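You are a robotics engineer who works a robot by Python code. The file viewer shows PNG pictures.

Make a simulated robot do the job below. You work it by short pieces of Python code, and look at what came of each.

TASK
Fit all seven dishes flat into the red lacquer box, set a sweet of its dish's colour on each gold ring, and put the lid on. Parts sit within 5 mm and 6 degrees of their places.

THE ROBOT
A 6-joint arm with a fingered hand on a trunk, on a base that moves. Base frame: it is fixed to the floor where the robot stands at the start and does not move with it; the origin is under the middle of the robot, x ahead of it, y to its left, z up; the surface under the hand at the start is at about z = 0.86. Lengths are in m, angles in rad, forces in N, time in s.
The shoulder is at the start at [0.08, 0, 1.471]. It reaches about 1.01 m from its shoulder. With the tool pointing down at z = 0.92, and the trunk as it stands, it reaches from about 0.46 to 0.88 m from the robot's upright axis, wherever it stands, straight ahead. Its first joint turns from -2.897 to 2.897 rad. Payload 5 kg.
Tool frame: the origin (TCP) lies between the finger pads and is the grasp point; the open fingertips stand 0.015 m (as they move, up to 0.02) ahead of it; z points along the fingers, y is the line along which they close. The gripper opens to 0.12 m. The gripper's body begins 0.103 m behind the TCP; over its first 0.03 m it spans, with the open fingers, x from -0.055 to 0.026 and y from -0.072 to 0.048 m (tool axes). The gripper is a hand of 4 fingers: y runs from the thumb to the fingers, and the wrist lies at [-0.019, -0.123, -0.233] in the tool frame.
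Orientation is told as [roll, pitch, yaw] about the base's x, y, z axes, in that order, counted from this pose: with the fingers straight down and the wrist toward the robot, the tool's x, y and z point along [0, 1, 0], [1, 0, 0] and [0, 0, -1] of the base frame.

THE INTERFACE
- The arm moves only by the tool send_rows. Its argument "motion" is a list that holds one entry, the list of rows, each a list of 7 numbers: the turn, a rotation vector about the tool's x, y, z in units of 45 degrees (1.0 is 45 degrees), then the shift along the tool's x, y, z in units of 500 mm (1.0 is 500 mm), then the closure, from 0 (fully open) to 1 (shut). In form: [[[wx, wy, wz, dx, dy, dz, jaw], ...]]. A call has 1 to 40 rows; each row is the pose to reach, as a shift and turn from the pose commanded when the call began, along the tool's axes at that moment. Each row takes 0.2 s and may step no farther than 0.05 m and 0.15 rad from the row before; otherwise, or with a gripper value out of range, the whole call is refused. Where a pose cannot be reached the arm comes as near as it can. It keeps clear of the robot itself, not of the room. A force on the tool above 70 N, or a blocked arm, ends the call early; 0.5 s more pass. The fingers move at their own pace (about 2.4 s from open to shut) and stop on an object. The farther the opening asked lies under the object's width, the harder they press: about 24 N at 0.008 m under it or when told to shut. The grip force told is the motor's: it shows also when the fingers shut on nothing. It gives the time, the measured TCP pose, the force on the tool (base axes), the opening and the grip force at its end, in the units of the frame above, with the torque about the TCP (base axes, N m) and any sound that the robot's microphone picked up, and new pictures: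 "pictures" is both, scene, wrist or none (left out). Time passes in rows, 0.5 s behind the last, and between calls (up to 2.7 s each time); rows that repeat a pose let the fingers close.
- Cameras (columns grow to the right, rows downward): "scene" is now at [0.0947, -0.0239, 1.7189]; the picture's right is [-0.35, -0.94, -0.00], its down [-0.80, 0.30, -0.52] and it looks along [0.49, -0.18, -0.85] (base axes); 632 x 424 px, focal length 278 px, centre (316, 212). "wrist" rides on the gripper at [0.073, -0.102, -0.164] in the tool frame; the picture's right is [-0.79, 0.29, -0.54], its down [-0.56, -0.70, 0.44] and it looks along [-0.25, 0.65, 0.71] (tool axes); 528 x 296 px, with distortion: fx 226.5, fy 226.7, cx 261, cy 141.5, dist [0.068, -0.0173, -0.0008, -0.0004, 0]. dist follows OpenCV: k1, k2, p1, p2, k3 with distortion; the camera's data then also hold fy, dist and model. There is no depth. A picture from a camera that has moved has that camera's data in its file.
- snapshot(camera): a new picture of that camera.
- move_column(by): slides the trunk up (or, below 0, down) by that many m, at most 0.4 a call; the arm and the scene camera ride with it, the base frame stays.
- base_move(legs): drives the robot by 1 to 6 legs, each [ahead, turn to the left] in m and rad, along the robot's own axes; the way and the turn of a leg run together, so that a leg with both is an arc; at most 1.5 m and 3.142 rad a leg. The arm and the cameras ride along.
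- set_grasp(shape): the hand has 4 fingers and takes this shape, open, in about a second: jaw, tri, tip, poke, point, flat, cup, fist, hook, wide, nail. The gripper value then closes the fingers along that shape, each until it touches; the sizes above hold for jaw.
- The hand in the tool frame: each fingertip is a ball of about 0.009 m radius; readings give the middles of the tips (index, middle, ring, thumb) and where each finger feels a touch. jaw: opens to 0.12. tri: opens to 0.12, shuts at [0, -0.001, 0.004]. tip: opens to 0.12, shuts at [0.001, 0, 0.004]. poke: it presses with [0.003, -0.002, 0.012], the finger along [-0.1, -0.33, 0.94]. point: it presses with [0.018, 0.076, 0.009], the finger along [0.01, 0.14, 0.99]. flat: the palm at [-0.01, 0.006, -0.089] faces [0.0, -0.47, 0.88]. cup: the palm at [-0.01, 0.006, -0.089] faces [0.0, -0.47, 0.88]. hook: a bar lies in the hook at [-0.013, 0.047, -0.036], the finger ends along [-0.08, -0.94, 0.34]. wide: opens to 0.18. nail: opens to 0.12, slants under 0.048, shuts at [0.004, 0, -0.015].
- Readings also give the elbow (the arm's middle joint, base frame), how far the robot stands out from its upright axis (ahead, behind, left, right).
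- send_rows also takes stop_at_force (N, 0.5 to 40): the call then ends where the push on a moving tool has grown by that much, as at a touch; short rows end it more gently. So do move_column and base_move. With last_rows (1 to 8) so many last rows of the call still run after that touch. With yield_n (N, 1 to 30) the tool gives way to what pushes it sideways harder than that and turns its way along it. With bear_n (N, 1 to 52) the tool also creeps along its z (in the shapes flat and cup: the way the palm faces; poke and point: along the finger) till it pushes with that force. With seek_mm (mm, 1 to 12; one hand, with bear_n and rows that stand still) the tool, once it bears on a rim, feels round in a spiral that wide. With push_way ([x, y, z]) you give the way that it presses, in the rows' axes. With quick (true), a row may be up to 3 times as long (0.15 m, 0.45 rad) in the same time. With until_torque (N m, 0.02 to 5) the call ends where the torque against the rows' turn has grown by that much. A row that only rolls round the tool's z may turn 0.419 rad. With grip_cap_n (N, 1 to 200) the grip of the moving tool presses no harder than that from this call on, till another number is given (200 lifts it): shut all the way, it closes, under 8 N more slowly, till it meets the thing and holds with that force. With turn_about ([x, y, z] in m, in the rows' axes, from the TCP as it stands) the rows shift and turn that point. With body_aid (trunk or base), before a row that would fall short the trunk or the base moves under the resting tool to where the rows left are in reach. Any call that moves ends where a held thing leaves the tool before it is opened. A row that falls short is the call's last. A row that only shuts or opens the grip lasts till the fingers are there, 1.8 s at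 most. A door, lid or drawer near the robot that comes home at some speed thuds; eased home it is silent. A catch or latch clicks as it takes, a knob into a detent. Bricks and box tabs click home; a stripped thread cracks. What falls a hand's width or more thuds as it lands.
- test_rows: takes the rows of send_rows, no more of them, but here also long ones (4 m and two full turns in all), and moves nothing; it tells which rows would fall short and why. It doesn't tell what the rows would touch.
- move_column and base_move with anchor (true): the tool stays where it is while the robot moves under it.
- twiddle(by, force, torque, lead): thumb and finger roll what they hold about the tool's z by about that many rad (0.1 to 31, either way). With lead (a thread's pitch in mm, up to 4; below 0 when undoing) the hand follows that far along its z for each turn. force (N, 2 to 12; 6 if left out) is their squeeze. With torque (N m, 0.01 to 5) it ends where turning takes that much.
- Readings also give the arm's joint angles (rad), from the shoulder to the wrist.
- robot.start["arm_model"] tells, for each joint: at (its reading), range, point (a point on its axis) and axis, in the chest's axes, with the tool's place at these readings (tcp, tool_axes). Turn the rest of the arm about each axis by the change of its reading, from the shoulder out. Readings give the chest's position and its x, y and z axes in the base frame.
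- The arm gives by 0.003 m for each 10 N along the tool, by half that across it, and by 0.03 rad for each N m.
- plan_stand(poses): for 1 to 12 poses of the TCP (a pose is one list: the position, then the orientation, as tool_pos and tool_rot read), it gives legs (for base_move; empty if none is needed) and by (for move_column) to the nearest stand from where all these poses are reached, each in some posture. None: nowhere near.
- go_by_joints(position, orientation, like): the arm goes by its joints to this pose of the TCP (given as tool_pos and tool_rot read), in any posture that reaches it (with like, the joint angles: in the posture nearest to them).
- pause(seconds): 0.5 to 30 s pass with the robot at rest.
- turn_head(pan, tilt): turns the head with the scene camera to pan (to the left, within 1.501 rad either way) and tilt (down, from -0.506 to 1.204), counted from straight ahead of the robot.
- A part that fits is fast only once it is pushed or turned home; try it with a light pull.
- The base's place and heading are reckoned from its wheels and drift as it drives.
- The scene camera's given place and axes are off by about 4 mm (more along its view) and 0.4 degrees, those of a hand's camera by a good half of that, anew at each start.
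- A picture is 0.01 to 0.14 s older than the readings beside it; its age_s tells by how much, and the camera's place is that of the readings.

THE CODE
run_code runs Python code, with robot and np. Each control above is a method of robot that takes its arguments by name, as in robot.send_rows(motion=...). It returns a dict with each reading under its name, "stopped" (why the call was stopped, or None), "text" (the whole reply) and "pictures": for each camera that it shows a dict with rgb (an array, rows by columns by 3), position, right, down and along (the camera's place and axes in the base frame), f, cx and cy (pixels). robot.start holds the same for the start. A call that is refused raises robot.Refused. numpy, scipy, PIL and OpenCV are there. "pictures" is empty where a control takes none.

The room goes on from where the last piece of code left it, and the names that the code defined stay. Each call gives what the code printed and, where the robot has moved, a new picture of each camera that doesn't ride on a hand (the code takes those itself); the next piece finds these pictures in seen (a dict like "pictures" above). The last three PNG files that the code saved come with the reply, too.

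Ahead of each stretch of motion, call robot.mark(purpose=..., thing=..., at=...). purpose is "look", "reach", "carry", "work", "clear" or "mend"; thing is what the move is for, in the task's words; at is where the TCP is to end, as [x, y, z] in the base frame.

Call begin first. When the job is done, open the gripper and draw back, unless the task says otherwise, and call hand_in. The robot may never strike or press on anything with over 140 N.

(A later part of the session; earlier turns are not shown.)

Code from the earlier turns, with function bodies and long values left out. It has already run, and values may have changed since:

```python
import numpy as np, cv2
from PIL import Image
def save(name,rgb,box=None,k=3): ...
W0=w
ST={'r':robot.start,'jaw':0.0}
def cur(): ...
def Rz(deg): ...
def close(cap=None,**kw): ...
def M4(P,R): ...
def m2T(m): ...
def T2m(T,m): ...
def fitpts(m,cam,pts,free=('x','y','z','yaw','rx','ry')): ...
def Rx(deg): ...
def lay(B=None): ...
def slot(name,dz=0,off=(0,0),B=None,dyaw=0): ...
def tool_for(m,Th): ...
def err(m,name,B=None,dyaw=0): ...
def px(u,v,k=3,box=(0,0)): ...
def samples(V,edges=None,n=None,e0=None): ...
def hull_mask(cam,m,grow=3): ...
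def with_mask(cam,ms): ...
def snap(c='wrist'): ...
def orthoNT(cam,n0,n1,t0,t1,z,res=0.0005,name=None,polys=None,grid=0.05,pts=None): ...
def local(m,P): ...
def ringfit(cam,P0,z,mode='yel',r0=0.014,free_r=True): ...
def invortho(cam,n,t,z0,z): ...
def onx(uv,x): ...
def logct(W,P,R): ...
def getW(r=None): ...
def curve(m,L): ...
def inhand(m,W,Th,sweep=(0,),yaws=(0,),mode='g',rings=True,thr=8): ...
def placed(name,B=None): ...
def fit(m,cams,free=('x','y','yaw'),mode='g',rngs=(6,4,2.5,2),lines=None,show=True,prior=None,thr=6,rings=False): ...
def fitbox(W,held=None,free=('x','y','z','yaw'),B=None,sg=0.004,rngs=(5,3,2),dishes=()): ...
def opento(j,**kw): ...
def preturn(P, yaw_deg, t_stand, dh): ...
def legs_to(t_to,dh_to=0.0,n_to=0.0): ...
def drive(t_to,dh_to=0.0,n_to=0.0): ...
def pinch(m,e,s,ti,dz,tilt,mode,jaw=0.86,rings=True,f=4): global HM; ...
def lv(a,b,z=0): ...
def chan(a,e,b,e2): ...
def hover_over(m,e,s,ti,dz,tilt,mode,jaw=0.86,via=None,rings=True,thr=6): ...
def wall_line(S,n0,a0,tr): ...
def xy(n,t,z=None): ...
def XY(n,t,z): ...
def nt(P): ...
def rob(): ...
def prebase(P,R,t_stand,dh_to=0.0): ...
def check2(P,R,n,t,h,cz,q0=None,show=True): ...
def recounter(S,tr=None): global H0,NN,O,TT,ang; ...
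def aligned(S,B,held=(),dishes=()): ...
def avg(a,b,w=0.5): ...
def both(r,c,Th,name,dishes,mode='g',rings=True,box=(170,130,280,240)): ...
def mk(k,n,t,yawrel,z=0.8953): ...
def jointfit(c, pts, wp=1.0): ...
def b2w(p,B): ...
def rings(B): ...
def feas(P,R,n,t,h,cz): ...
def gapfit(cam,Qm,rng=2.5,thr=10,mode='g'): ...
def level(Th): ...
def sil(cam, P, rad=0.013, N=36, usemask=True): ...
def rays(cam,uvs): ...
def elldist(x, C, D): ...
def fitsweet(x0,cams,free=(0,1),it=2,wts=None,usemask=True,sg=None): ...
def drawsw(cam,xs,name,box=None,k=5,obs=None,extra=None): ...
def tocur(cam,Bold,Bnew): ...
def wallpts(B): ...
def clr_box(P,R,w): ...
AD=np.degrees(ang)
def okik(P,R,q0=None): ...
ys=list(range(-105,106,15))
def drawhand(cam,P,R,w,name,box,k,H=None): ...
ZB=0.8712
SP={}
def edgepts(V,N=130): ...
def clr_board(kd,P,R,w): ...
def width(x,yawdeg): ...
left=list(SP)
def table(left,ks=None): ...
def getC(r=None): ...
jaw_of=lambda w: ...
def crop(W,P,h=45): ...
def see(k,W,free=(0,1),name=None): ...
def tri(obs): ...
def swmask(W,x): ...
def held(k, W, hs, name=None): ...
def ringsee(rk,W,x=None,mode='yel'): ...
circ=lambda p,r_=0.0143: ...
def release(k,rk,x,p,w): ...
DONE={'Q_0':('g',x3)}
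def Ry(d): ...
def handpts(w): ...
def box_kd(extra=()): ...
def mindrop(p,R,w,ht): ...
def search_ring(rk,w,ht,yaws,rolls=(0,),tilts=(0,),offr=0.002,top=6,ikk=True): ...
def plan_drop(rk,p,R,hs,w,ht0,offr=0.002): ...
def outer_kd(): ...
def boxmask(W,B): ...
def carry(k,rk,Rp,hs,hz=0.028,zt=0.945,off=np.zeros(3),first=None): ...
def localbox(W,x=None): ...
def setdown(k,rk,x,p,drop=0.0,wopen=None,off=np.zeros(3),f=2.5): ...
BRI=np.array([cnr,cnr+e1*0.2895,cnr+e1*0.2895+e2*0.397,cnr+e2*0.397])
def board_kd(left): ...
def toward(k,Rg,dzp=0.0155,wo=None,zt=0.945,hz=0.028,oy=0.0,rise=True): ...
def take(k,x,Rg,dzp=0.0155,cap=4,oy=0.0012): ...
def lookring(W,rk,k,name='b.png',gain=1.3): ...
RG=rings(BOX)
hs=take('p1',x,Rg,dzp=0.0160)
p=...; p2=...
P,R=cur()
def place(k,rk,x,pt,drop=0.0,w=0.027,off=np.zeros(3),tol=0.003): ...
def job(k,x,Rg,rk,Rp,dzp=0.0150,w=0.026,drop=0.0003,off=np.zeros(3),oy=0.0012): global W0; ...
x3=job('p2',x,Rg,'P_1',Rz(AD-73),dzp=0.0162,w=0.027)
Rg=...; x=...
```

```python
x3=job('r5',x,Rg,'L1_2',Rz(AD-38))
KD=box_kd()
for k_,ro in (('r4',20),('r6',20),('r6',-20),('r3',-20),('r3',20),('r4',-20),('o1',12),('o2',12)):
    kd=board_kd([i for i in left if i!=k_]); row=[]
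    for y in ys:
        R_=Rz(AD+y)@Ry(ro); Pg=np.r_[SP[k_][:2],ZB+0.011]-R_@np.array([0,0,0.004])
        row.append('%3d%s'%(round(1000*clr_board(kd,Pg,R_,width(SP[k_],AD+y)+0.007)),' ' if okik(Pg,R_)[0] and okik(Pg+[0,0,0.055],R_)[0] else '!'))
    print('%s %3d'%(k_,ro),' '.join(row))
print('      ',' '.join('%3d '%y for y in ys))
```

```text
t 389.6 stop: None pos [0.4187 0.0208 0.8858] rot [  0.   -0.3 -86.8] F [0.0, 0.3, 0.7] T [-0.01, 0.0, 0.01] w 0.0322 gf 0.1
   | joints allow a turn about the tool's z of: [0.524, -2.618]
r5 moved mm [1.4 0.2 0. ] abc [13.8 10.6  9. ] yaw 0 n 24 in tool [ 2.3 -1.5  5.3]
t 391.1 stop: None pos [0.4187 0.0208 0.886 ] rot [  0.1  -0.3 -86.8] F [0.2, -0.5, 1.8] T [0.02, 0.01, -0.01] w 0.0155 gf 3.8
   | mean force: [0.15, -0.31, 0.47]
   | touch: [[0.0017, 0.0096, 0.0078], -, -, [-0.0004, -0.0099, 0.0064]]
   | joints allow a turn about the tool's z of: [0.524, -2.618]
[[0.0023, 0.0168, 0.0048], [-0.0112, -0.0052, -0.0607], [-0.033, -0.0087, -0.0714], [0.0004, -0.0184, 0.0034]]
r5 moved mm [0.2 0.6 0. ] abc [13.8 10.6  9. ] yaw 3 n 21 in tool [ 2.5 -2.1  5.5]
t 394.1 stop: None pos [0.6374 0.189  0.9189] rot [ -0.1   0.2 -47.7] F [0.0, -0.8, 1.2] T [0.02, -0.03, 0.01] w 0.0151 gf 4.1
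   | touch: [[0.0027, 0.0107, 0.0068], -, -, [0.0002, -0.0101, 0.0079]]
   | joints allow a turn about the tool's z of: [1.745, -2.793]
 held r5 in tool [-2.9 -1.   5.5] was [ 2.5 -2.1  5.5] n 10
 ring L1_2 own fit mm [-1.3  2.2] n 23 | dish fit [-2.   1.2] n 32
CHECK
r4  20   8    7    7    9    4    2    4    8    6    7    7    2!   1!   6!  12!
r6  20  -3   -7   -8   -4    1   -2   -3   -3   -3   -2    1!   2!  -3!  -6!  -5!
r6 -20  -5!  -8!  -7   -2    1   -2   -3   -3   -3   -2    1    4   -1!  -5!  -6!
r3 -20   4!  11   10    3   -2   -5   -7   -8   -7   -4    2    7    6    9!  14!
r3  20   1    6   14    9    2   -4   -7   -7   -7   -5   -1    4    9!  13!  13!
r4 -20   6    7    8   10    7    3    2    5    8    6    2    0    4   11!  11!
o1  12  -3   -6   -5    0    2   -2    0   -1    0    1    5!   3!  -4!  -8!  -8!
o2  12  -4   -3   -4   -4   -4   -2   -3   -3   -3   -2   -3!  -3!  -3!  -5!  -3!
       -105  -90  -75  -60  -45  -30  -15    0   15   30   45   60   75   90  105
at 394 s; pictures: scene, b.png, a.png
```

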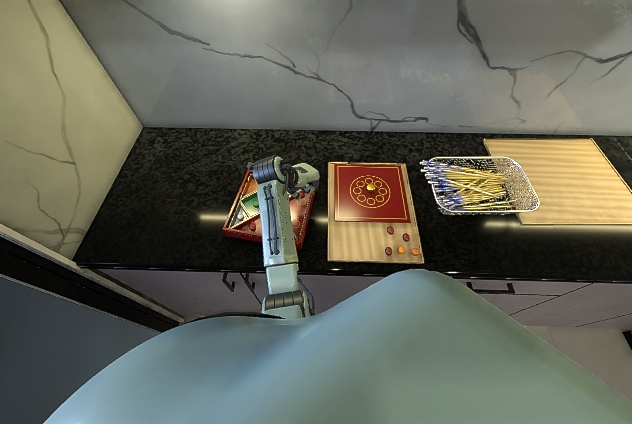

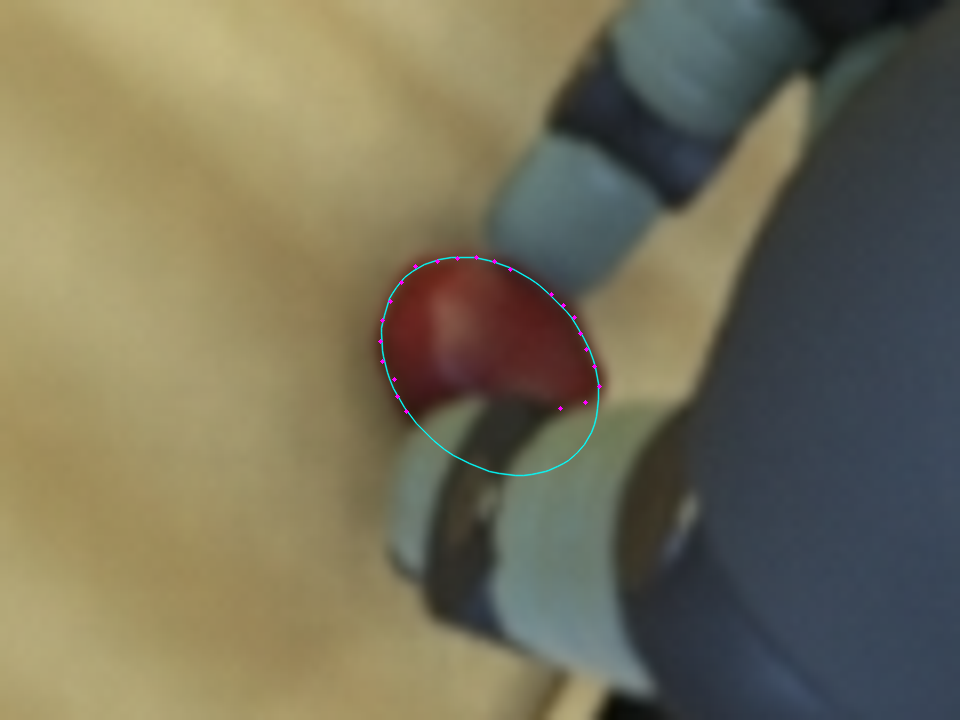

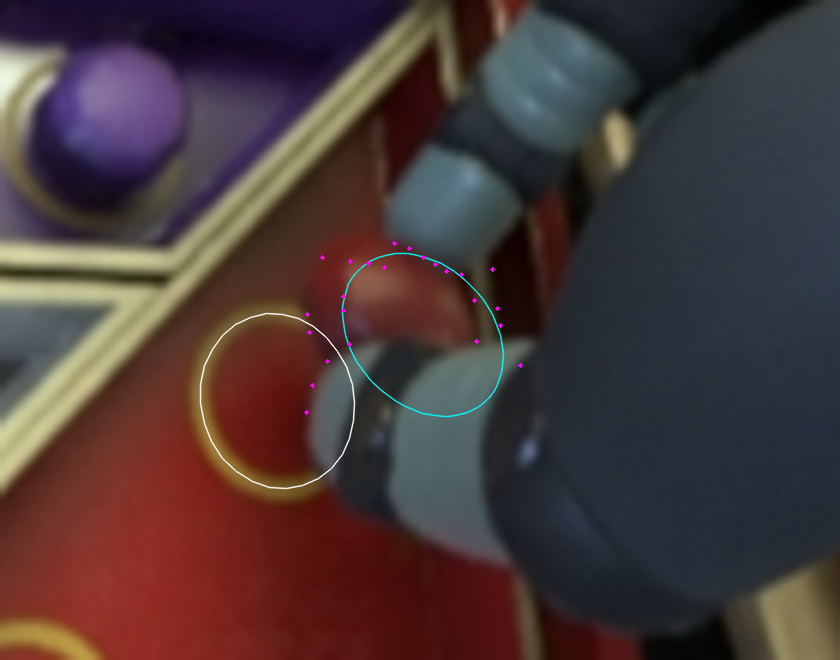

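```python
P,R=W0=cur(); x[:3]=P+R@(hs[0]+[-0.0005,0.0008,0])
x3=place('r5','L1_2',x,0.5*(p+p2),drop=0.0003,w=0.026); Image.open('a.png').save('c.png')
def job(k,x,Rg,rk,Rp,dzp=0.0150,w=0.026,drop=0.0003,off=np.zeros(3),oy=0.0012):
    global W0
    hs=take(k,x,Rg,dzp=dzp,oy=oy)
    if hs is None: return None
    w0=ST['r']['grip_width']
    W,x,p,p2=carry(k,rk,Rp,hs,off=off)
    if x is None: return None
    P,R=W0=cur(); xe=P+R@hs[0]
    if abs(ST['r']['grip_width']-w0)>0.0045 or np.linalg.norm(p-p2)>0.003 or np.linalg.norm(p2-RG[rk])>0.0045: print('CHECK'); globals().update(hs=hs,x=x,p=p,p2=p2); return None
    x[:3]=xe+R@np.array([-0.0003,0.0007,0])
    x3=place(k,rk,x,0.5*(p+p2),drop=drop,w=w,off=off); Image.open('a.png').save('c.png')
    return x3
if x3 is not None:
    Rg=Rz(AD-75)@Ry(20); W,x,n,r=toward('r4',Rg,wo=0.030)
    save('s.png',r['pictures']['scene']['rgb'],(215,160,325,255),9)
```

```text
t 395.8 stop: None pos [0.6333 0.1891 0.8923] rot [ -0.1   0.3 -47.2] F [-0.2, 0.2, 1.0] T [-0.01, -0.01, -0.03] w 0.0151 gf 4.2
   | touch: [[0.0029, 0.0097, 0.007], -, -, [-0.0007, -0.0098, 0.0067]]
   | joints allow a turn about the tool's z of: [1.571, -2.618]
 held r5 in tool [ 3.3 -1.9  5.5] was [ 2.  -1.3  5.5] n 10
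 over ring mm [-0.8  0.1  1. ]
B {'x': 0.6189, 'y': 0.2876, 'yaw': -18.72} mad 0.51 good 108 [[24, 0, 3], [0, 1, 0], [17, 0, 13], [24, 24, 24, 13], [0, 0, 0], [24, 0, 24], [24, 0, 0, 3]]
 same-picture error mm [-1.3  2.5] height 1.0 ring pts 11 [-0.4  3. ]
t 397.3 stop: None pos [0.6333 0.1891 0.8924] rot [ -0.1   0.3 -47.2] F [-0.7, 0.2, 0.3] T [-0.01, -0.01, 0.0] w 0.026 gf 0.0
   | mean force: [0.0, 0.25, 0.14]
   | joints allow a turn about the tool's z of: [1.571, -2.618]
 released: off ring mm [-0.7  0.5] n 8
clearance mm 7.4 ik True True
t 400.5 stop: None pos [ 0.4453 -0.1305  0.9142] rot [ 19.8   0.5 -84.2] F [0.2, -0.5, 0.2] T [0.01, 0.0, 0.01] w 0.0285 gf 0.0
   | joints allow a turn about the tool's z of: [1.222, -2.967]
r4 moved mm [-1.1 -0.2  0. ] abc [13.8 10.6  9. ] yaw -4 n 17 in tool [-11.9   0.4  31.5]
at 400 s; pictures: scene, c.png, b.png, s.png
```

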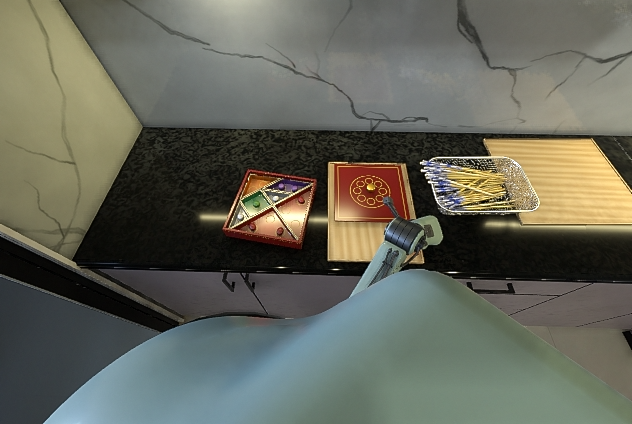

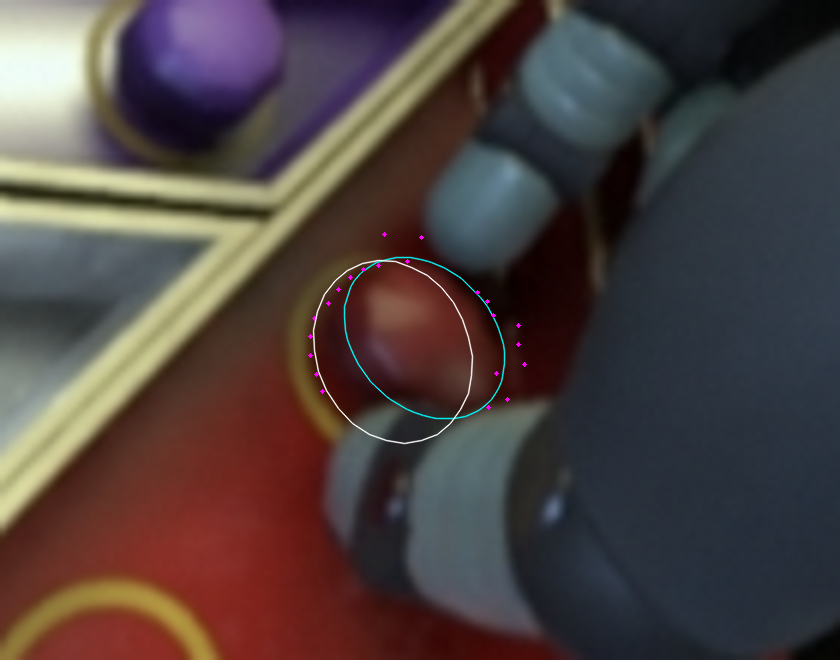

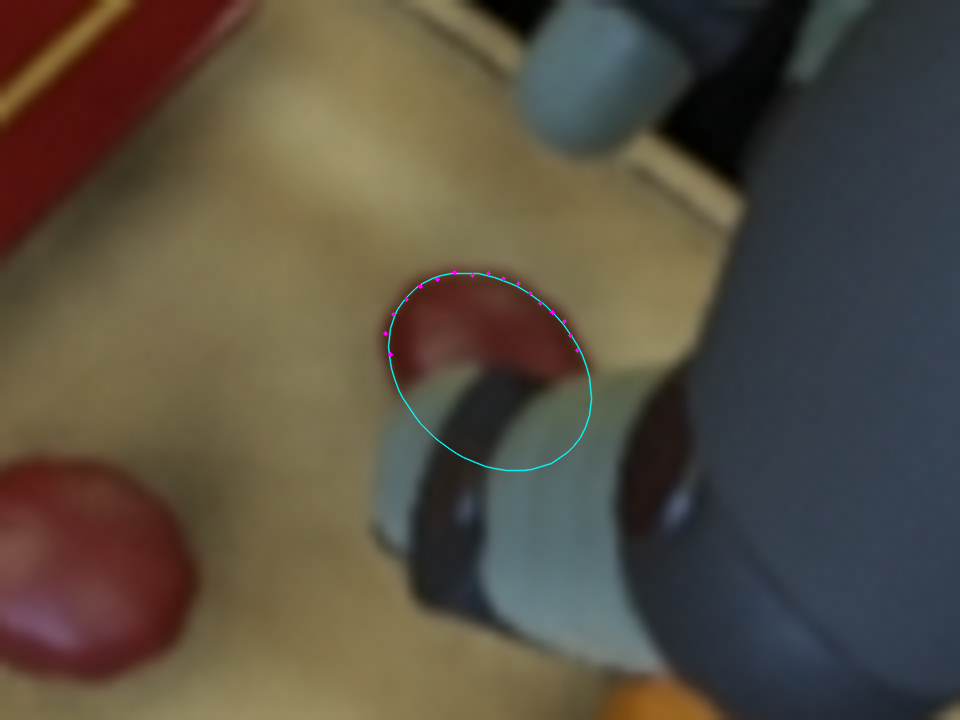

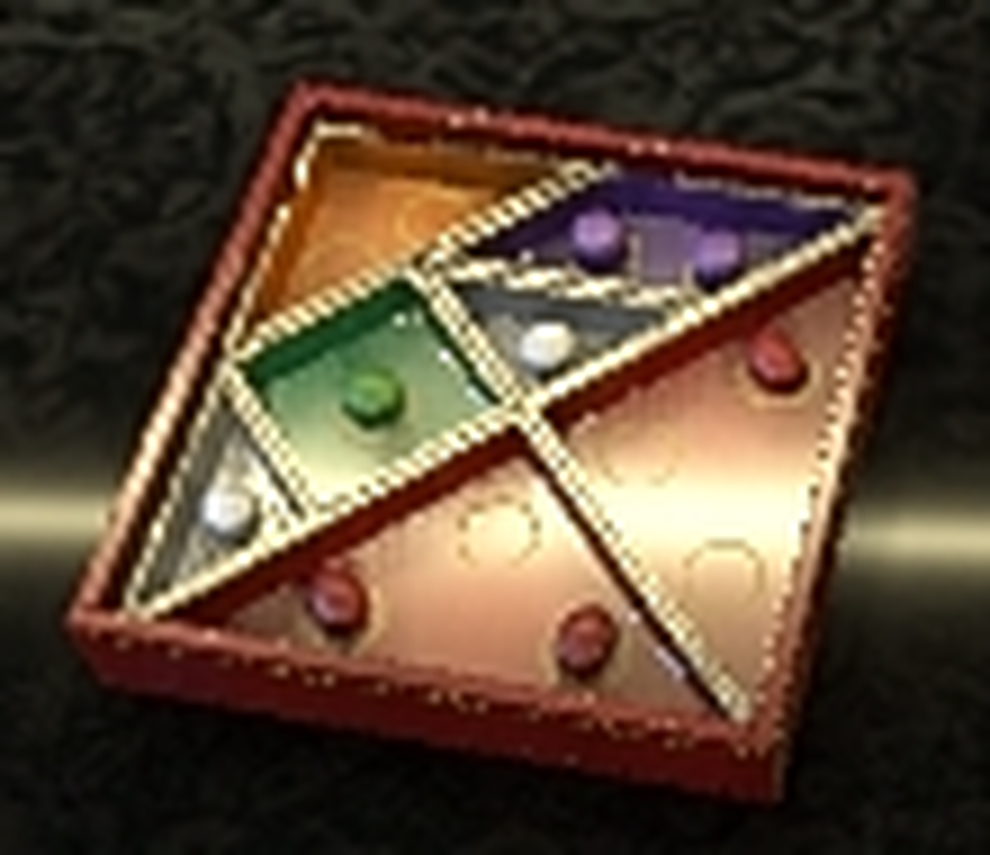

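```python
x3=job('r4',x,Rg,'L1_1',Rz(AD-17)@Ry(20),w=0.025,drop=0.0008,off=xy(0,-0.0008,0))
if x3 is not None:
    Rg=Rz(AD-78); W,x,n,r=toward('r3',Rg,wo=0.030)
    save('s.png',r['pictures']['scene']['rgb'],(215,160,325,255),9)
```

```text
t 402.1 stop: None pos [ 0.4428 -0.1314  0.8841] rot [ 20.2  -0.2 -83.9] F [0.8, 0.0, 0.2] T [0.03, 0.03, 0.0] w 0.0286 gf 0.1
   | touch: [-, -, -, [-0.0082, -0.0282, 0.0148]]
   | joints allow a turn about the tool's z of: [1.396, -3.142]
r4 moved mm [-0.2  0.4  0. ] abc [13.8 10.6  9. ] yaw -4 n 21 in tool [ 0.6 -1.   4. ]
t 403.4 stop: None pos [ 0.4425 -0.1314  0.8844] rot [ 20.2  -0.3 -83.9] F [0.2, -0.4, -0.3] T [0.04, -0.03, 0.03] w 0.0163 gf 3.9
   | mean force: [0.21, 0.12, 0.51]
   | touch: [[0.0011, 0.01, 0.007], -, -, [-0.0022, -0.0123, 0.0054]]
   | joints allow a turn about the tool's z of: [1.396, -3.142]
[[0.0025, 0.0155, 0.0048], [-0.0112, -0.0054, -0.0618], [-0.033, -0.0076, -0.0716], [0.0002, -0.02, 0.003]]
r4 moved mm [-0.4  1.1  0. ] abc [13.8 10.6  9. ] yaw -0 n 20 in tool [ 0.5 -2.1  4.3]
t 407.3 stop: None pos [0.6083 0.242  0.9183] rot [ 19.7  -0.3 -26.1] F [-0.4, -0.3, -0.4] T [-0.02, 0.03, -0.01] w 0.0154 gf 4.2
   | touch: [[0.0011, 0.0095, 0.0075], -, -, [-0.0017, -0.0127, 0.0059]]
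   | joints allow a turn about the tool's z of: [1.396, -2.618]
 held r4 in tool [4.5 0.8 5.8] was [ 0.5 -2.1  4.3] n 13
 ring L1_1 own fit mm [-1.2 -0.2] n 13 | dish fit [-0.9 -1.4] n 32
t 408.9 stop: None pos [0.6055 0.2446 0.8901] rot [ 19.7  -0.3 -26.1] F [0.0, -0.3, -0.4] T [-0.02, -0.01, 0.01] w 0.0154 gf 4.7
   | touch: [[0.0009, 0.0104, 0.0082], -, -, [-0.0017, -0.0119, 0.0069]]
   | joints allow a turn about the tool's z of: [1.571, -3.142]
 held r4 in tool [ 0.9 -2.4  4.6] was [ 0.2 -1.4  4.3] n 16
 over ring mm [-1.2  1.6  0.3]
B {'x': 0.619, 'y': 0.2881, 'yaw': -18.63} mad 0.31 good 213 [[8, 4, 0], [0, 18, 0], [24, 0, 24], [23, 0, 16, 24], [9, 19, 8], [24, 20, 24], [24, 24, 24, 24]]
 same-picture error mm [-0.3  1.9] height 0.3 ring pts 6 [-1.2  2.6]
t 410.4 stop: None pos [0.6051 0.2449 0.8901] rot [ 19.7  -0.3 -26.1] F [0.5, -0.6, 1.1] T [0.02, 0.0, 0.02] w 0.024 gf 0.0
   | mean force: [0.26, -0.28, 0.0]
   | touch: [-, -, -, [0.005, -0.0326, 0.0075]]
   | joints allow a turn about the tool's z of: [1.571, -3.142]
 released: off ring mm [-1.8  2.1] n 14
clearance mm 16.6 ik True True
t 413.6 stop: None pos [ 0.4786 -0.087   0.9137] rot [ -0.3   0.3 -86.9] F [-0.3, 0.2, 0.6] T [0.0, 0.0, 0.02] w 0.0276 gf 0.0
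   | joints allow a turn about the tool's z of: [0.873, -2.793]
r3 moved mm [0.5 0.9 0. ] abc [13.8 10.6  9. ] yaw 16 n 25 in tool [-0.2 -0.6 33.2]
at 414 s; pictures: scene, c.png, b.png, s.png
```

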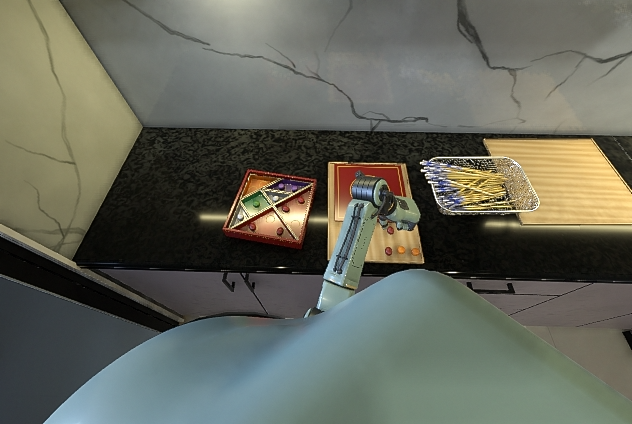

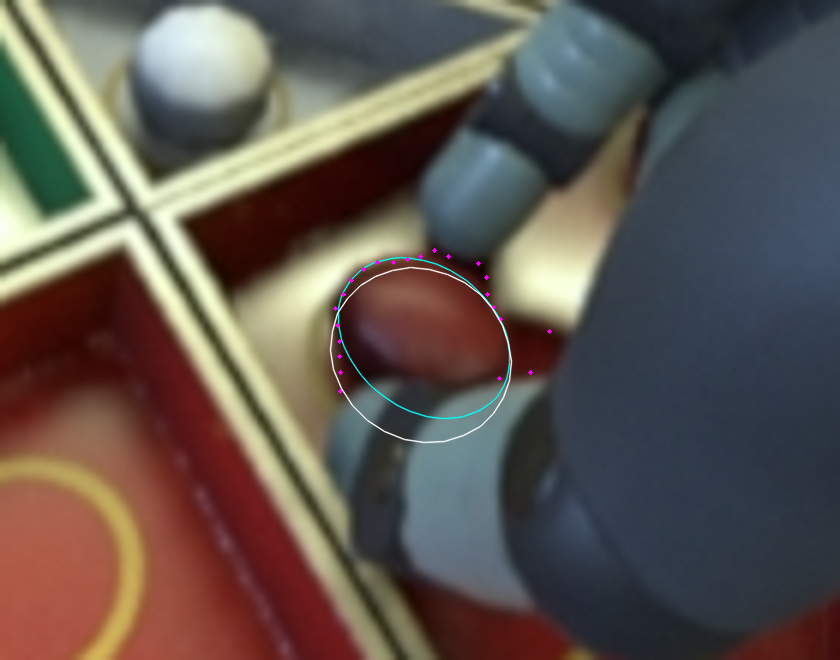

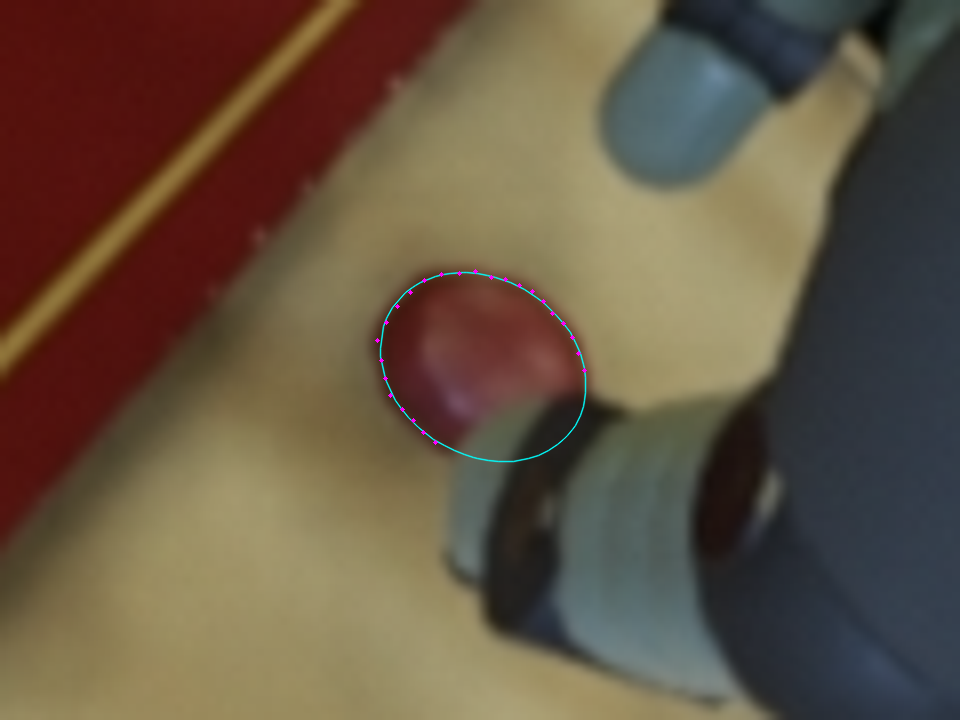

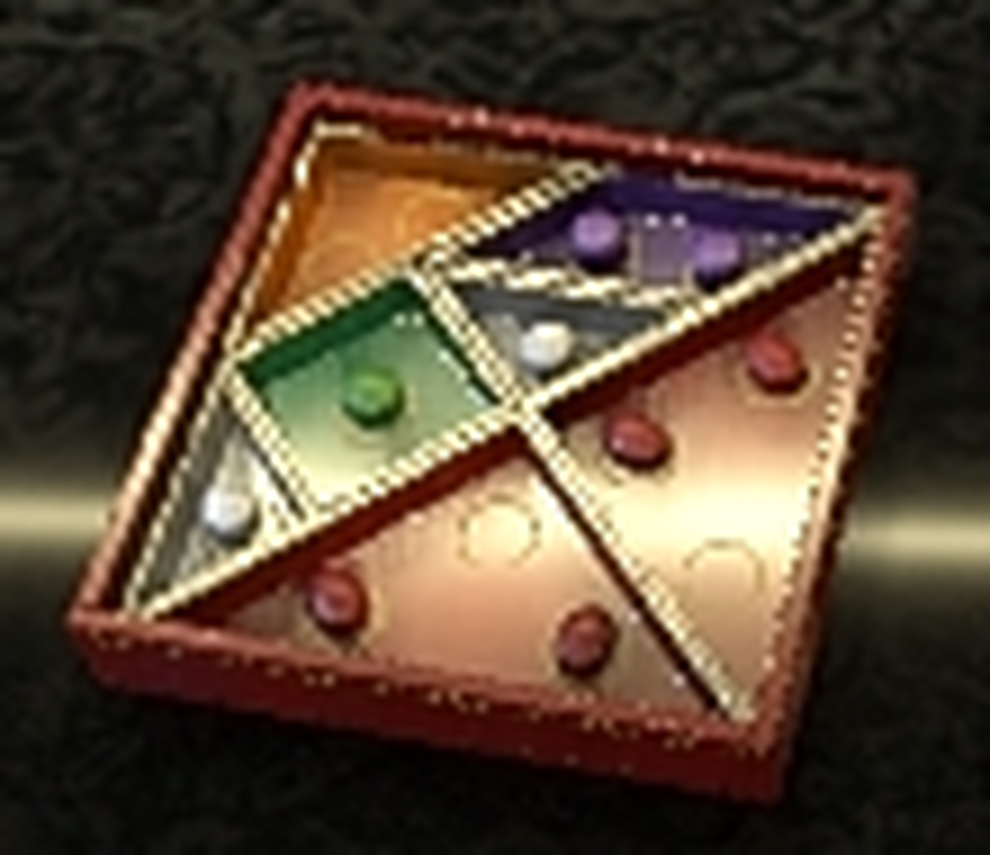

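```python
x3=job('r3',x,Rg,'L1_0',Rz(AD+3),w=0.026)
if x3 is not None:
    Rg=Rz(AD-48)@Ry(12); W,x,n,r=toward('o1',Rg,wo=0.031)
    drawsw(W,[SP[k_] for k_ in left],'s.png',crop(W,x[:3],70),6,extra=[edgepts(BRI,40)[20:50]])
```

```text
t 415.1 stop: None pos [ 0.4766 -0.088   0.8863] rot [  0.2   0.3 -86.7] F [0.9, 0.2, 0.4] T [-0.02, 0.0, 0.0] w 0.0276 gf 0.1
   | joints allow a turn about the tool's z of: [1.047, -3.84]
r3 moved mm [-0.3 -0.9  0. ] abc [13.8 10.6  9. ] yaw 16 n 22 in tool [ 1.3 -0.8  5.8]
t 416.4 stop: None pos [ 0.4766 -0.0881  0.8861] rot [  0.2   0.2 -86.7] F [-0.2, 0.0, 0.6] T [0.03, -0.03, 0.01] w 0.0155 gf 4.0
   | mean force: [-0.07, -0.11, 0.17]
   | touch: [[0.0006, 0.011, 0.0068], -, -, [0.0014, -0.0106, 0.0055]]
   | joints allow a turn about the tool's z of: [1.047, -3.84]
[[0.0017, 0.017, 0.0044], [-0.0108, -0.0039, -0.0635], [-0.0331, -0.0073, -0.0727], [0.0004, -0.0184, 0.0026]]
r3 moved mm [0.2 1.1 0. ] abc [13.8 10.6  9. ] yaw 18 n 22 in tool [ 1.6 -2.   5.6]
t 420.3 stop: None pos [0.5536 0.2184 0.9178] rot [-0.4  0.2 -6.3] F [-0.7, 0.8, 0.0] T [0.04, 0.0, 0.01] w 0.0164 gf 4.0
   | touch: [[0.0008, 0.0104, 0.0069], -, -, [0.0013, -0.0108, 0.006]]
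   | joints allow a turn about the tool's z of: [1.571, -1.745]
 held r3 in tool [ 1.2 -2.   5.6] was [ 1.6 -2.   5.6] n 17
 ring L1_0 own fit mm [-1.3  1.6] n 24 | dish fit [-0.8  0.1] n 45
t 421.8 stop: None pos [0.5472 0.2204 0.8902] rot [-0.3  0.1 -6.4] F [0.1, 0.2, -0.6] T [0.01, 0.0, 0.03] w 0.0164 gf 3.7
   | touch: [[0.0013, 0.0096, 0.0073], -, -, [0.0013, -0.0112, 0.006]]
   | joints allow a turn about the tool's z of: [1.571, -1.92]
 held r3 in tool [ 3.1 -2.2  5.6] was [ 1.3 -1.3  5.6] n 14
 over ring mm [-2.4  2.5 -1.2]
B {'x': 0.6181, 'y': 0.2882, 'yaw': -18.66} mad 0.31 good 237 [[15, 1, 0], [0, 21, 19], [14, 0, 23], [24, 5, 16, 24], [15, 22, 6], [24, 18, 24], [24, 20, 22, 24]]
 same-picture error mm [-0.5  2.4] height -1.2 ring pts 8 [-1.6  3.4]
t 423.3 stop: None pos [0.5474 0.2204 0.8905] rot [-0.3  0.1 -6.4] F [0.0, 0.3, 0.1] T [0.01, -0.01, -0.02] w 0.0263 gf 0.0
   | mean force: [-0.09, 0.18, -0.09]
   | joints allow a turn about the tool's z of: [1.571, -1.92]
 released: off ring mm [-1.   7.4] n 12
clearance mm 5.0 ik True True
t 426.5 stop: None pos [ 0.405  -0.1023  0.915 ] rot [ 12.4   0.1 -56.6] F [0.4, -1.2, 0.2] T [0.0, -0.02, 0.02] w 0.0296 gf 0.1
   | joints allow a turn about the tool's z of: [1.396, -1.92]
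o1 moved mm [-0.5 -0.5  0. ] abc [13.5 12.   9. ] yaw 99 n 17 in tool [-8.1 -1.4 33.5]
at 427 s; pictures: scene, c.png, b.png, s.png
```

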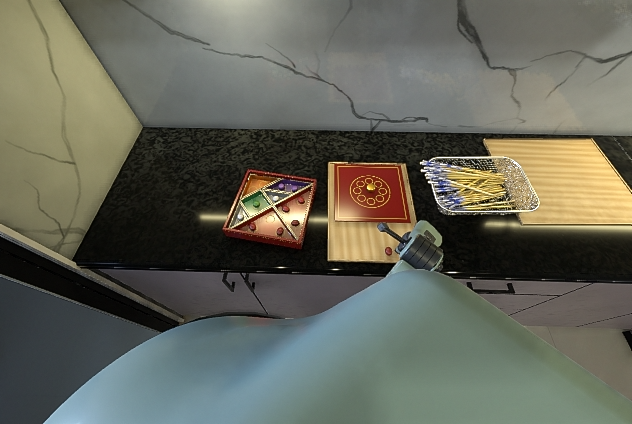

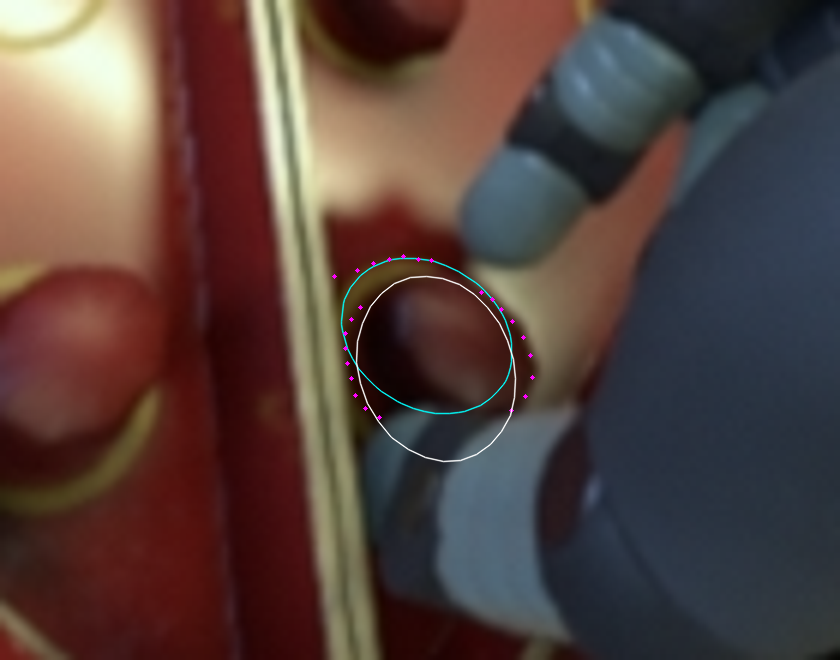

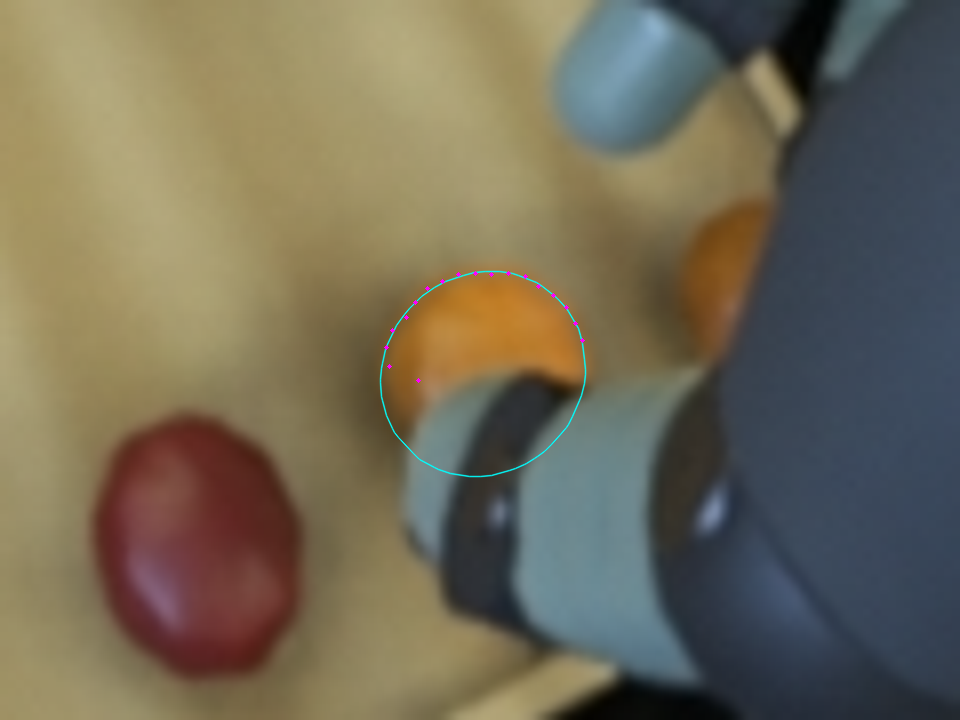

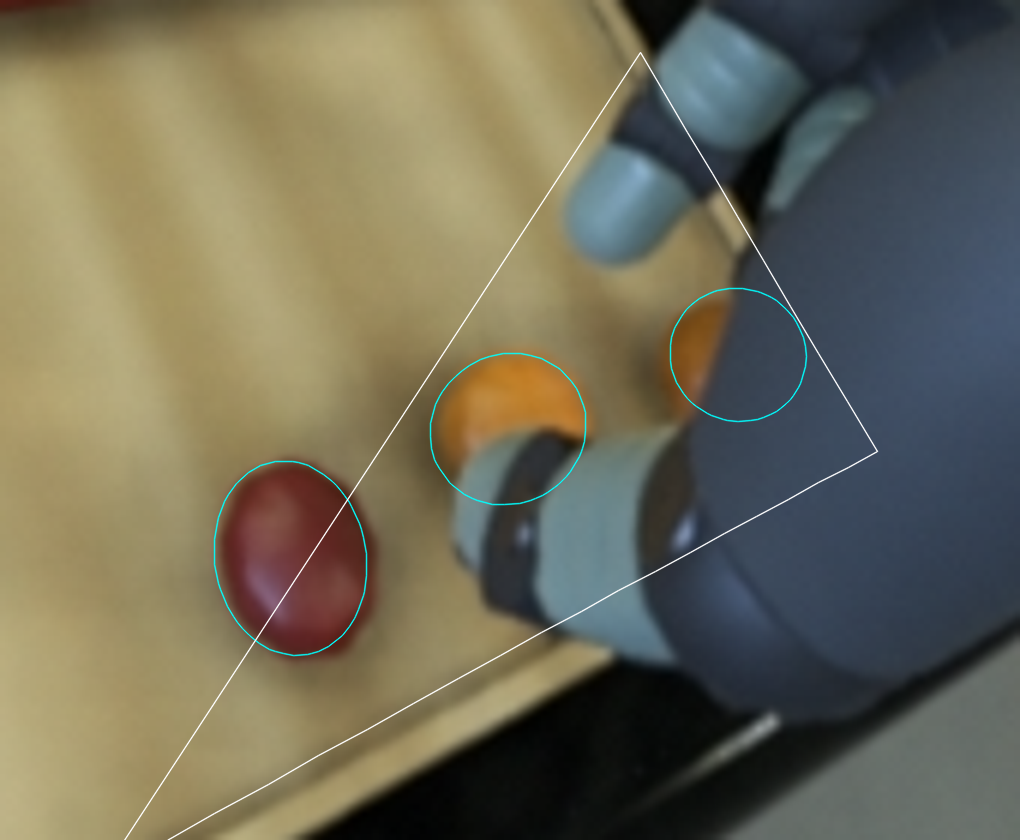

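```python
Rp=Rz(AD-76)@Ry(13); print(okik(RG['M_1']+[0,0,0.015],Rp),okik(RG['M_1']+[0,0,0.045],Rp)[0])
hs=take('o1',x,Rg,dzp=0.0155)
if hs is not None:
    W,x,p,p2=carry('o1','M_1',Rp,hs,off=xy(-0.001,0,0)); WM1=W
    save('w.png',np.clip(np.mean([snap()['rgb'] for i in range(3)],0)*1.15,0,255),None,2)
```

```text
(np.True_, array([ 0.42173665,  0.7231017 ,  0.        ,  0.83943079, -0.67763569,
       -1.50764436,  1.87210278])) True
t 428.2 stop: None pos [ 0.4033 -0.104   0.8869] rot [ 11.5  -0.1 -57.1] F [1.0, -0.2, 0.5] T [0.02, -0.04, -0.01] w 0.0296 gf 0.1
   | joints allow a turn about the tool's z of: [1.571, -2.094]
o1 moved mm [-0.3 -0.7  0. ] abc [13.5 12.   9. ] yaw 99 n 20 in tool [-0.3 -1.5  6.5]
t 429.5 stop: None pos [ 0.4032 -0.1038  0.8867] rot [ 11.5  -0.1 -57.1] F [0.2, -0.9, 0.3] T [-0.01, 0.02, -0.02] w 0.0174 gf 4.2
   | mean force: [-0.24, 0.0, 0.2]
   | touch: [[0.0004, 0.0094, 0.0088], -, -, [-0.0011, -0.0128, 0.0061]]
   | joints allow a turn about the tool's z of: [1.571, -2.094]
[[0.0012, 0.017, 0.005], [-0.0112, -0.0056, -0.062], [-0.0331, -0.0078, -0.0715], [0.0, -0.0212, 0.0035]]
o1 moved mm [-0.5  1.4  0. ] abc [13.5 12.   9. ] yaw 90 n 19 in tool [ 0.  -2.7  6.3]
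t 434.1 stop: None pos [0.7288 0.318  0.9224] rot [ 13.    0.2 -85.3] F [0.0, 0.9, 0.2] T [0.02, 0.01, 0.0] w 0.0181 gf 4.0
   | touch: [[0.0002, 0.0101, 0.0068], -, -, [-0.0002, -0.0136, 0.0062]]
   | joints allow a turn about the tool's z of: [0.524, -3.316]
 held o1 in tool [ 0.  -0.7  6.3] was [ 0.  -2.7  6.3] n 14
 ring M_1 own fit mm [0. 0.] n 0 | dish fit [ 0.7 -0.8] n 13
at 434 s; pictures: scene, b.png, a.png, w.png
```

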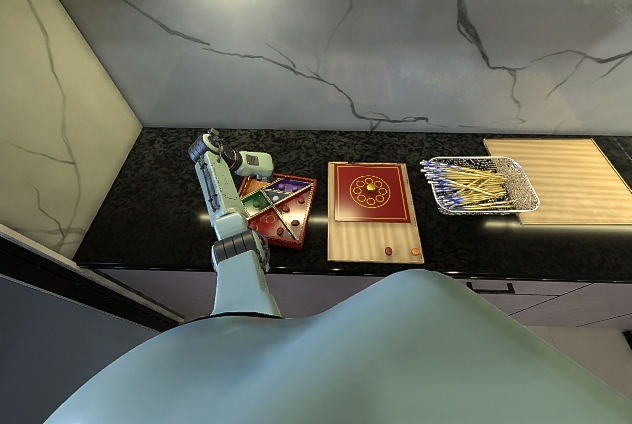

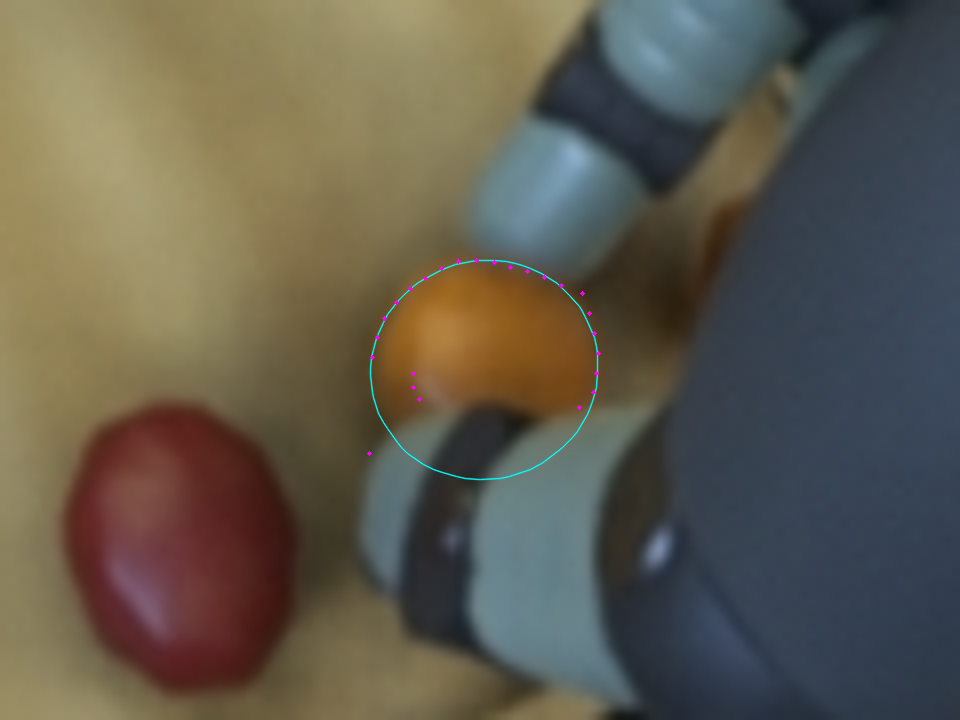

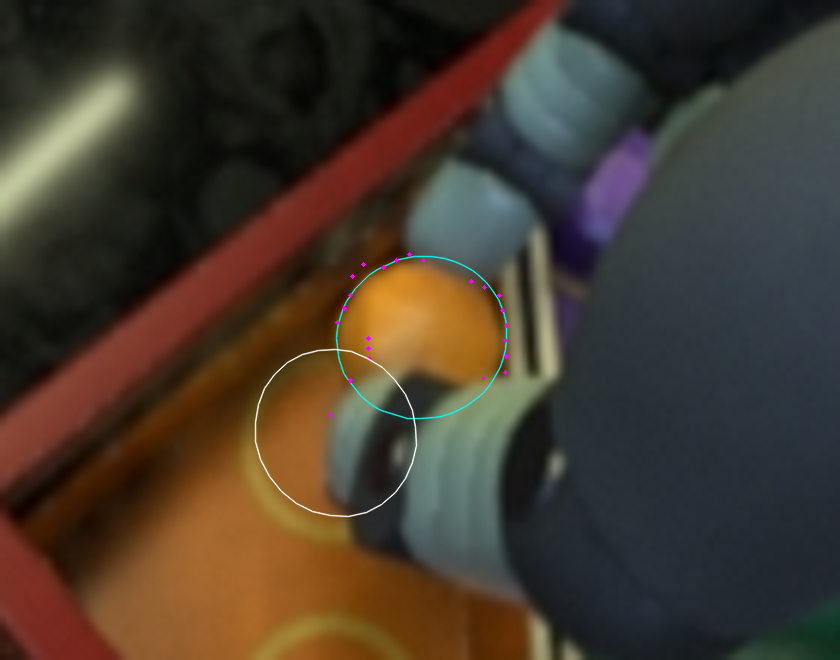

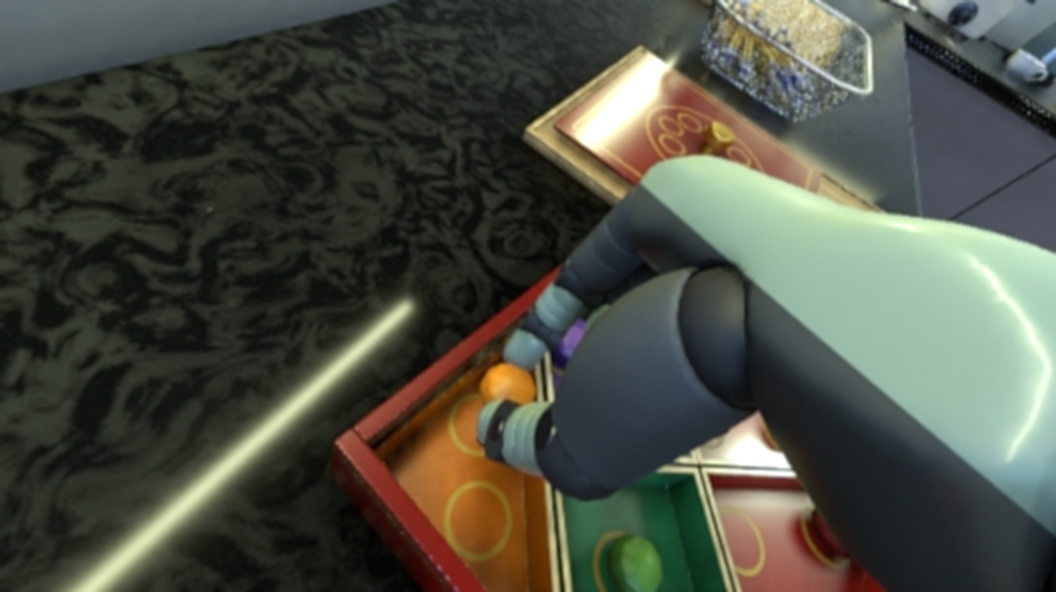

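```python
acc=np.mean([snap()['rgb'] for i in range(5)],0); Wa=dict(W,rgb=acc); P,R=W0=cur(); x[:3]=P+R@(hs[0]+[0,0.0007,0]); Wa['mask']=swmask(W,x)
out={}
for rk in ('M_0','M_1'):
    for fr in (True,False):
        pr,rr,nr=ringfit(Wa,RG[rk],RG[rk][2],'g',0.0146,fr); print(rk,fr,np.round((pr-RG[rk])*1000,1),round(rr,4),nr)
    out[rk]=pr
bl=localbox(W,x); print(np.round((rings(bl)['M_1']-RG['M_1'])*1000,1))
drawsw(Wa,[x],'a.png',(200,170,290,290),8,extra=[circ(out['M_0']),circ(out['M_1'])])
```

```text
M_0 True [-0.1  2.6  0. ] 0.0145 39
M_0 False [-0.1  2.6  0. ] 0.0145 39
M_1 True [-0.5  2.4  0. ] 0.0146 16
M_1 False [-0.6  2.4  0. ] 0.0146 16
B {'x': 0.6195, 'y': 0.2909, 'yaw': -18.61} mad 0.20 good 51 [[0, 9, 0], [9, 7, 0], [1, 8, 8], [0, 0, 0, 6], [0, 0, 0], [0, 0, 0], [2, 10, 0, 14]]
[-0.6  1.3  0. ]
at 434 s; pictures: a.png
```

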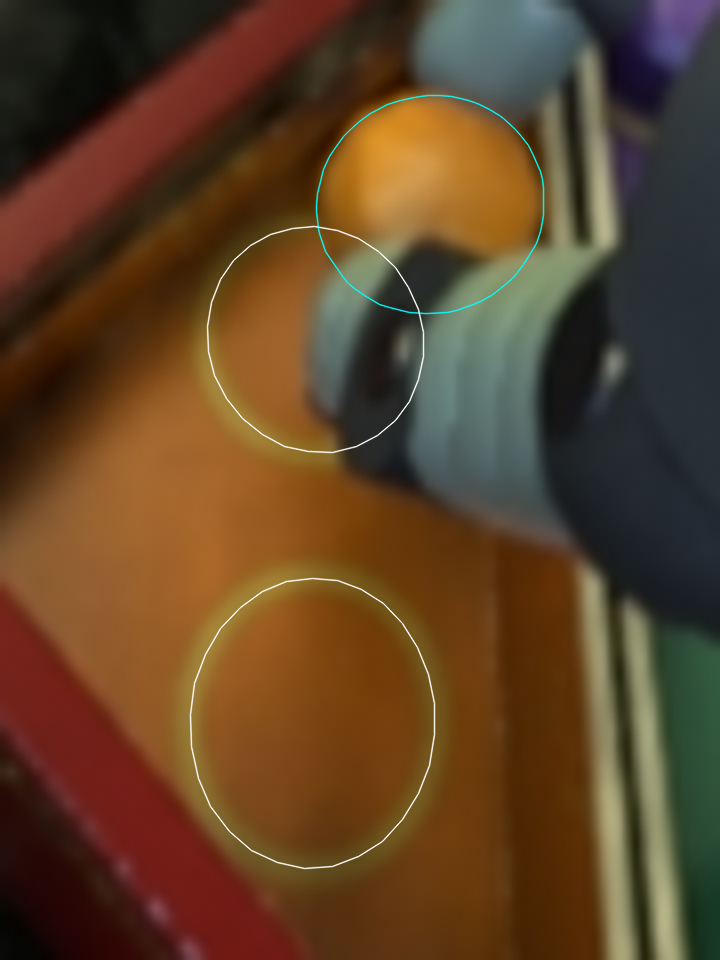

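```python
def place(k,rk,x,pt,drop=0.0,w=0.027,off=np.zeros(3),tol=0.003):
    W,x2,r=setdown(k,rk,x,pt,drop,off=off)
    P,R=cur(); bl=localbox(W,x2); pb=rings(bl)[rk]+RB.get(rk,0); pr,_,nr=ringfit(dict(W,mask=swmask(W,x2)),pb,pb[2],'g' if rk[0]=='M' else 'yel',0.0147,False)
    pt2=0.5*(pb+pr) if nr>=8 and np.linalg.norm(pb-pr)<0.0035 else pb
    xs=P+R@((x[:3]-W0[0])@W0[1]); e=(xs-pt2-off)[:2]; h=xs[2]-pt[2]-(SP[k][2]-ZB)
    print(' same-picture error mm',np.round(e*1000,1),'height',round(h*1000,1),'ring pts',nr,np.round((pr-pb)[:2]*1000,1))
    if np.linalg.norm(e)<tol and h<drop+0.004 and 'touch' in r['text']:
        x3=release(k,rk,x2,pt2,w); left.remove(k); x3[:2]=xs[:2]; DONE[rk]=(k,x3); return x3
    drawsw(W,[x2],'a.png',crop(W,x2[:3],55),6,extra=[circ(pt2)]); print('NOT RELEASED'); globals().update(x2=x2,pt2=pt2,e_=e,h_=h); return None
RB={'M_0':np.array([0.0003,0.0012,0]),'M_1':np.array([0,0.0011,0])}
x3=place('o1','M_1',x,out['M_1'],drop=0.0008,w=0.026,off=xy(-0.0008,0,0)); Image.open('a.png').save('c.png')
KD=box_kd()
for y,ro in ((85,-20),(80,-20),(80,-12),(75,-20)):
    print(y,ro,plan_drop('L2_1',RG['L2_1'],Rz(AD+y)@Ry(ro),(np.array([0.001,-0.0015,0.005]),0),0.025,0.0093,0.0015),okik(RG['L2_1']+[0,0,0.015],Rz(AD+y)@Ry(ro))[0],okik(RG['L2_1']+[0,0,0.068],Rz(AD+y)@Ry(ro))[0])
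kd=board_kd(['o2'])
for y in (-90,-75,55,60,65,70):
    R_=Rz(AD+y)@Ry(-18); Pg=np.r_[SP['r6'][:2],ZB+0.0115]-R_@np.array([0,0,0.004]); print(y,round(1000*clr_board(kd,Pg,R_,0.030),1),okik(Pg,R_),okik(Pg+[0,0,0.055],R_)[0])
```

```text
t 435.7 stop: None pos [0.7294 0.3194 0.8929] rot [ 13.    0.2 -85.3] F [-0.6, -1.0, 0.3] T [0.02, 0.01, 0.01] w 0.0177 gf 3.6
   | touch: [[-0.0002, 0.0102, 0.0077], -, -, [-0.0006, -0.013, 0.0067]]
   | joints allow a turn about the tool's z of: [0.349, -3.142]
 held o1 in tool [-1.1 -0.8  6.1] was [ 0.  -2.   6.3] n 6
 over ring mm [-1.2 -2.7  0.9]
B {'x': 0.6222, 'y': 0.2871, 'yaw': -18.53} mad 0.19 good 43 [[0, 1, 0], [2, 8, 0], [0, 10, 3], [0, 0, 0, 0], [0, 0, 0], [0, 0, 0], [0, 8, 0, 17]]
 same-picture error mm [-2.   2.2] height 0.9 ring pts 11 [-2.1  3.3]
t 437.2 stop: None pos [0.7296 0.3194 0.8929] rot [ 13.    0.2 -85.3] F [-0.7, -0.3, -0.3] T [-0.01, -0.01, 0.0] w 0.0289 gf 0.0
   | mean force: [0.14, -0.19, -0.07]
   | joints allow a turn about the tool's z of: [0.349, -3.142]
 released: off ring mm [0.1 0.9] n 7
85 -20 (np.float64(0.001), array([-0.00094356, -0.00116606,  0.        ])) True True
80 -20 (np.float64(0.005), array([-0.00140018, -0.00053806,  0.        ])) True True
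80 -12 (np.float64(0.006500000000000001), array([-0.00140018, -0.00053806,  0.        ])) True True
75 -20 (np.float64(0.008), array([-0.00140018, -0.00053806,  0.        ])) True True
-90 17.2 (np.True_, array([ 1.14180013,  0.27959557,  0.        ,  1.57922472, -0.74038938,
       -1.86101592,  0.96877414])) True
-75 11.7 (np.True_, array([ 1.14081486,  0.19440969,  0.        ,  1.69820147, -0.7086113 ,
       -1.72079212,  0.75522753])) True
55 4.5 (np.True_, array([ 1.6943514 ,  0.16871991,  0.        ,  1.73252221,  0.70401169,
       -1.71250202, -1.72203953])) True
60 6.0 (np.True_, array([ 1.69843888,  0.19650015,  0.        ,  1.69543637,  0.72121818,
       -1.76208475, -1.79459791])) True
65 7.6 (np.True_, array([ 1.70012658,  0.22470897,  0.        ,  1.65687472,  0.73351733,
       -1.81060683, -1.86627778])) True
70 9.3 (np.True_, array([ 1.69957827,  0.25317091,  0.        ,  1.61705723,  0.74098433,
       -1.85784089, -1.93759081])) True
at 437 s; pictures: scene, a.png, c.png
```

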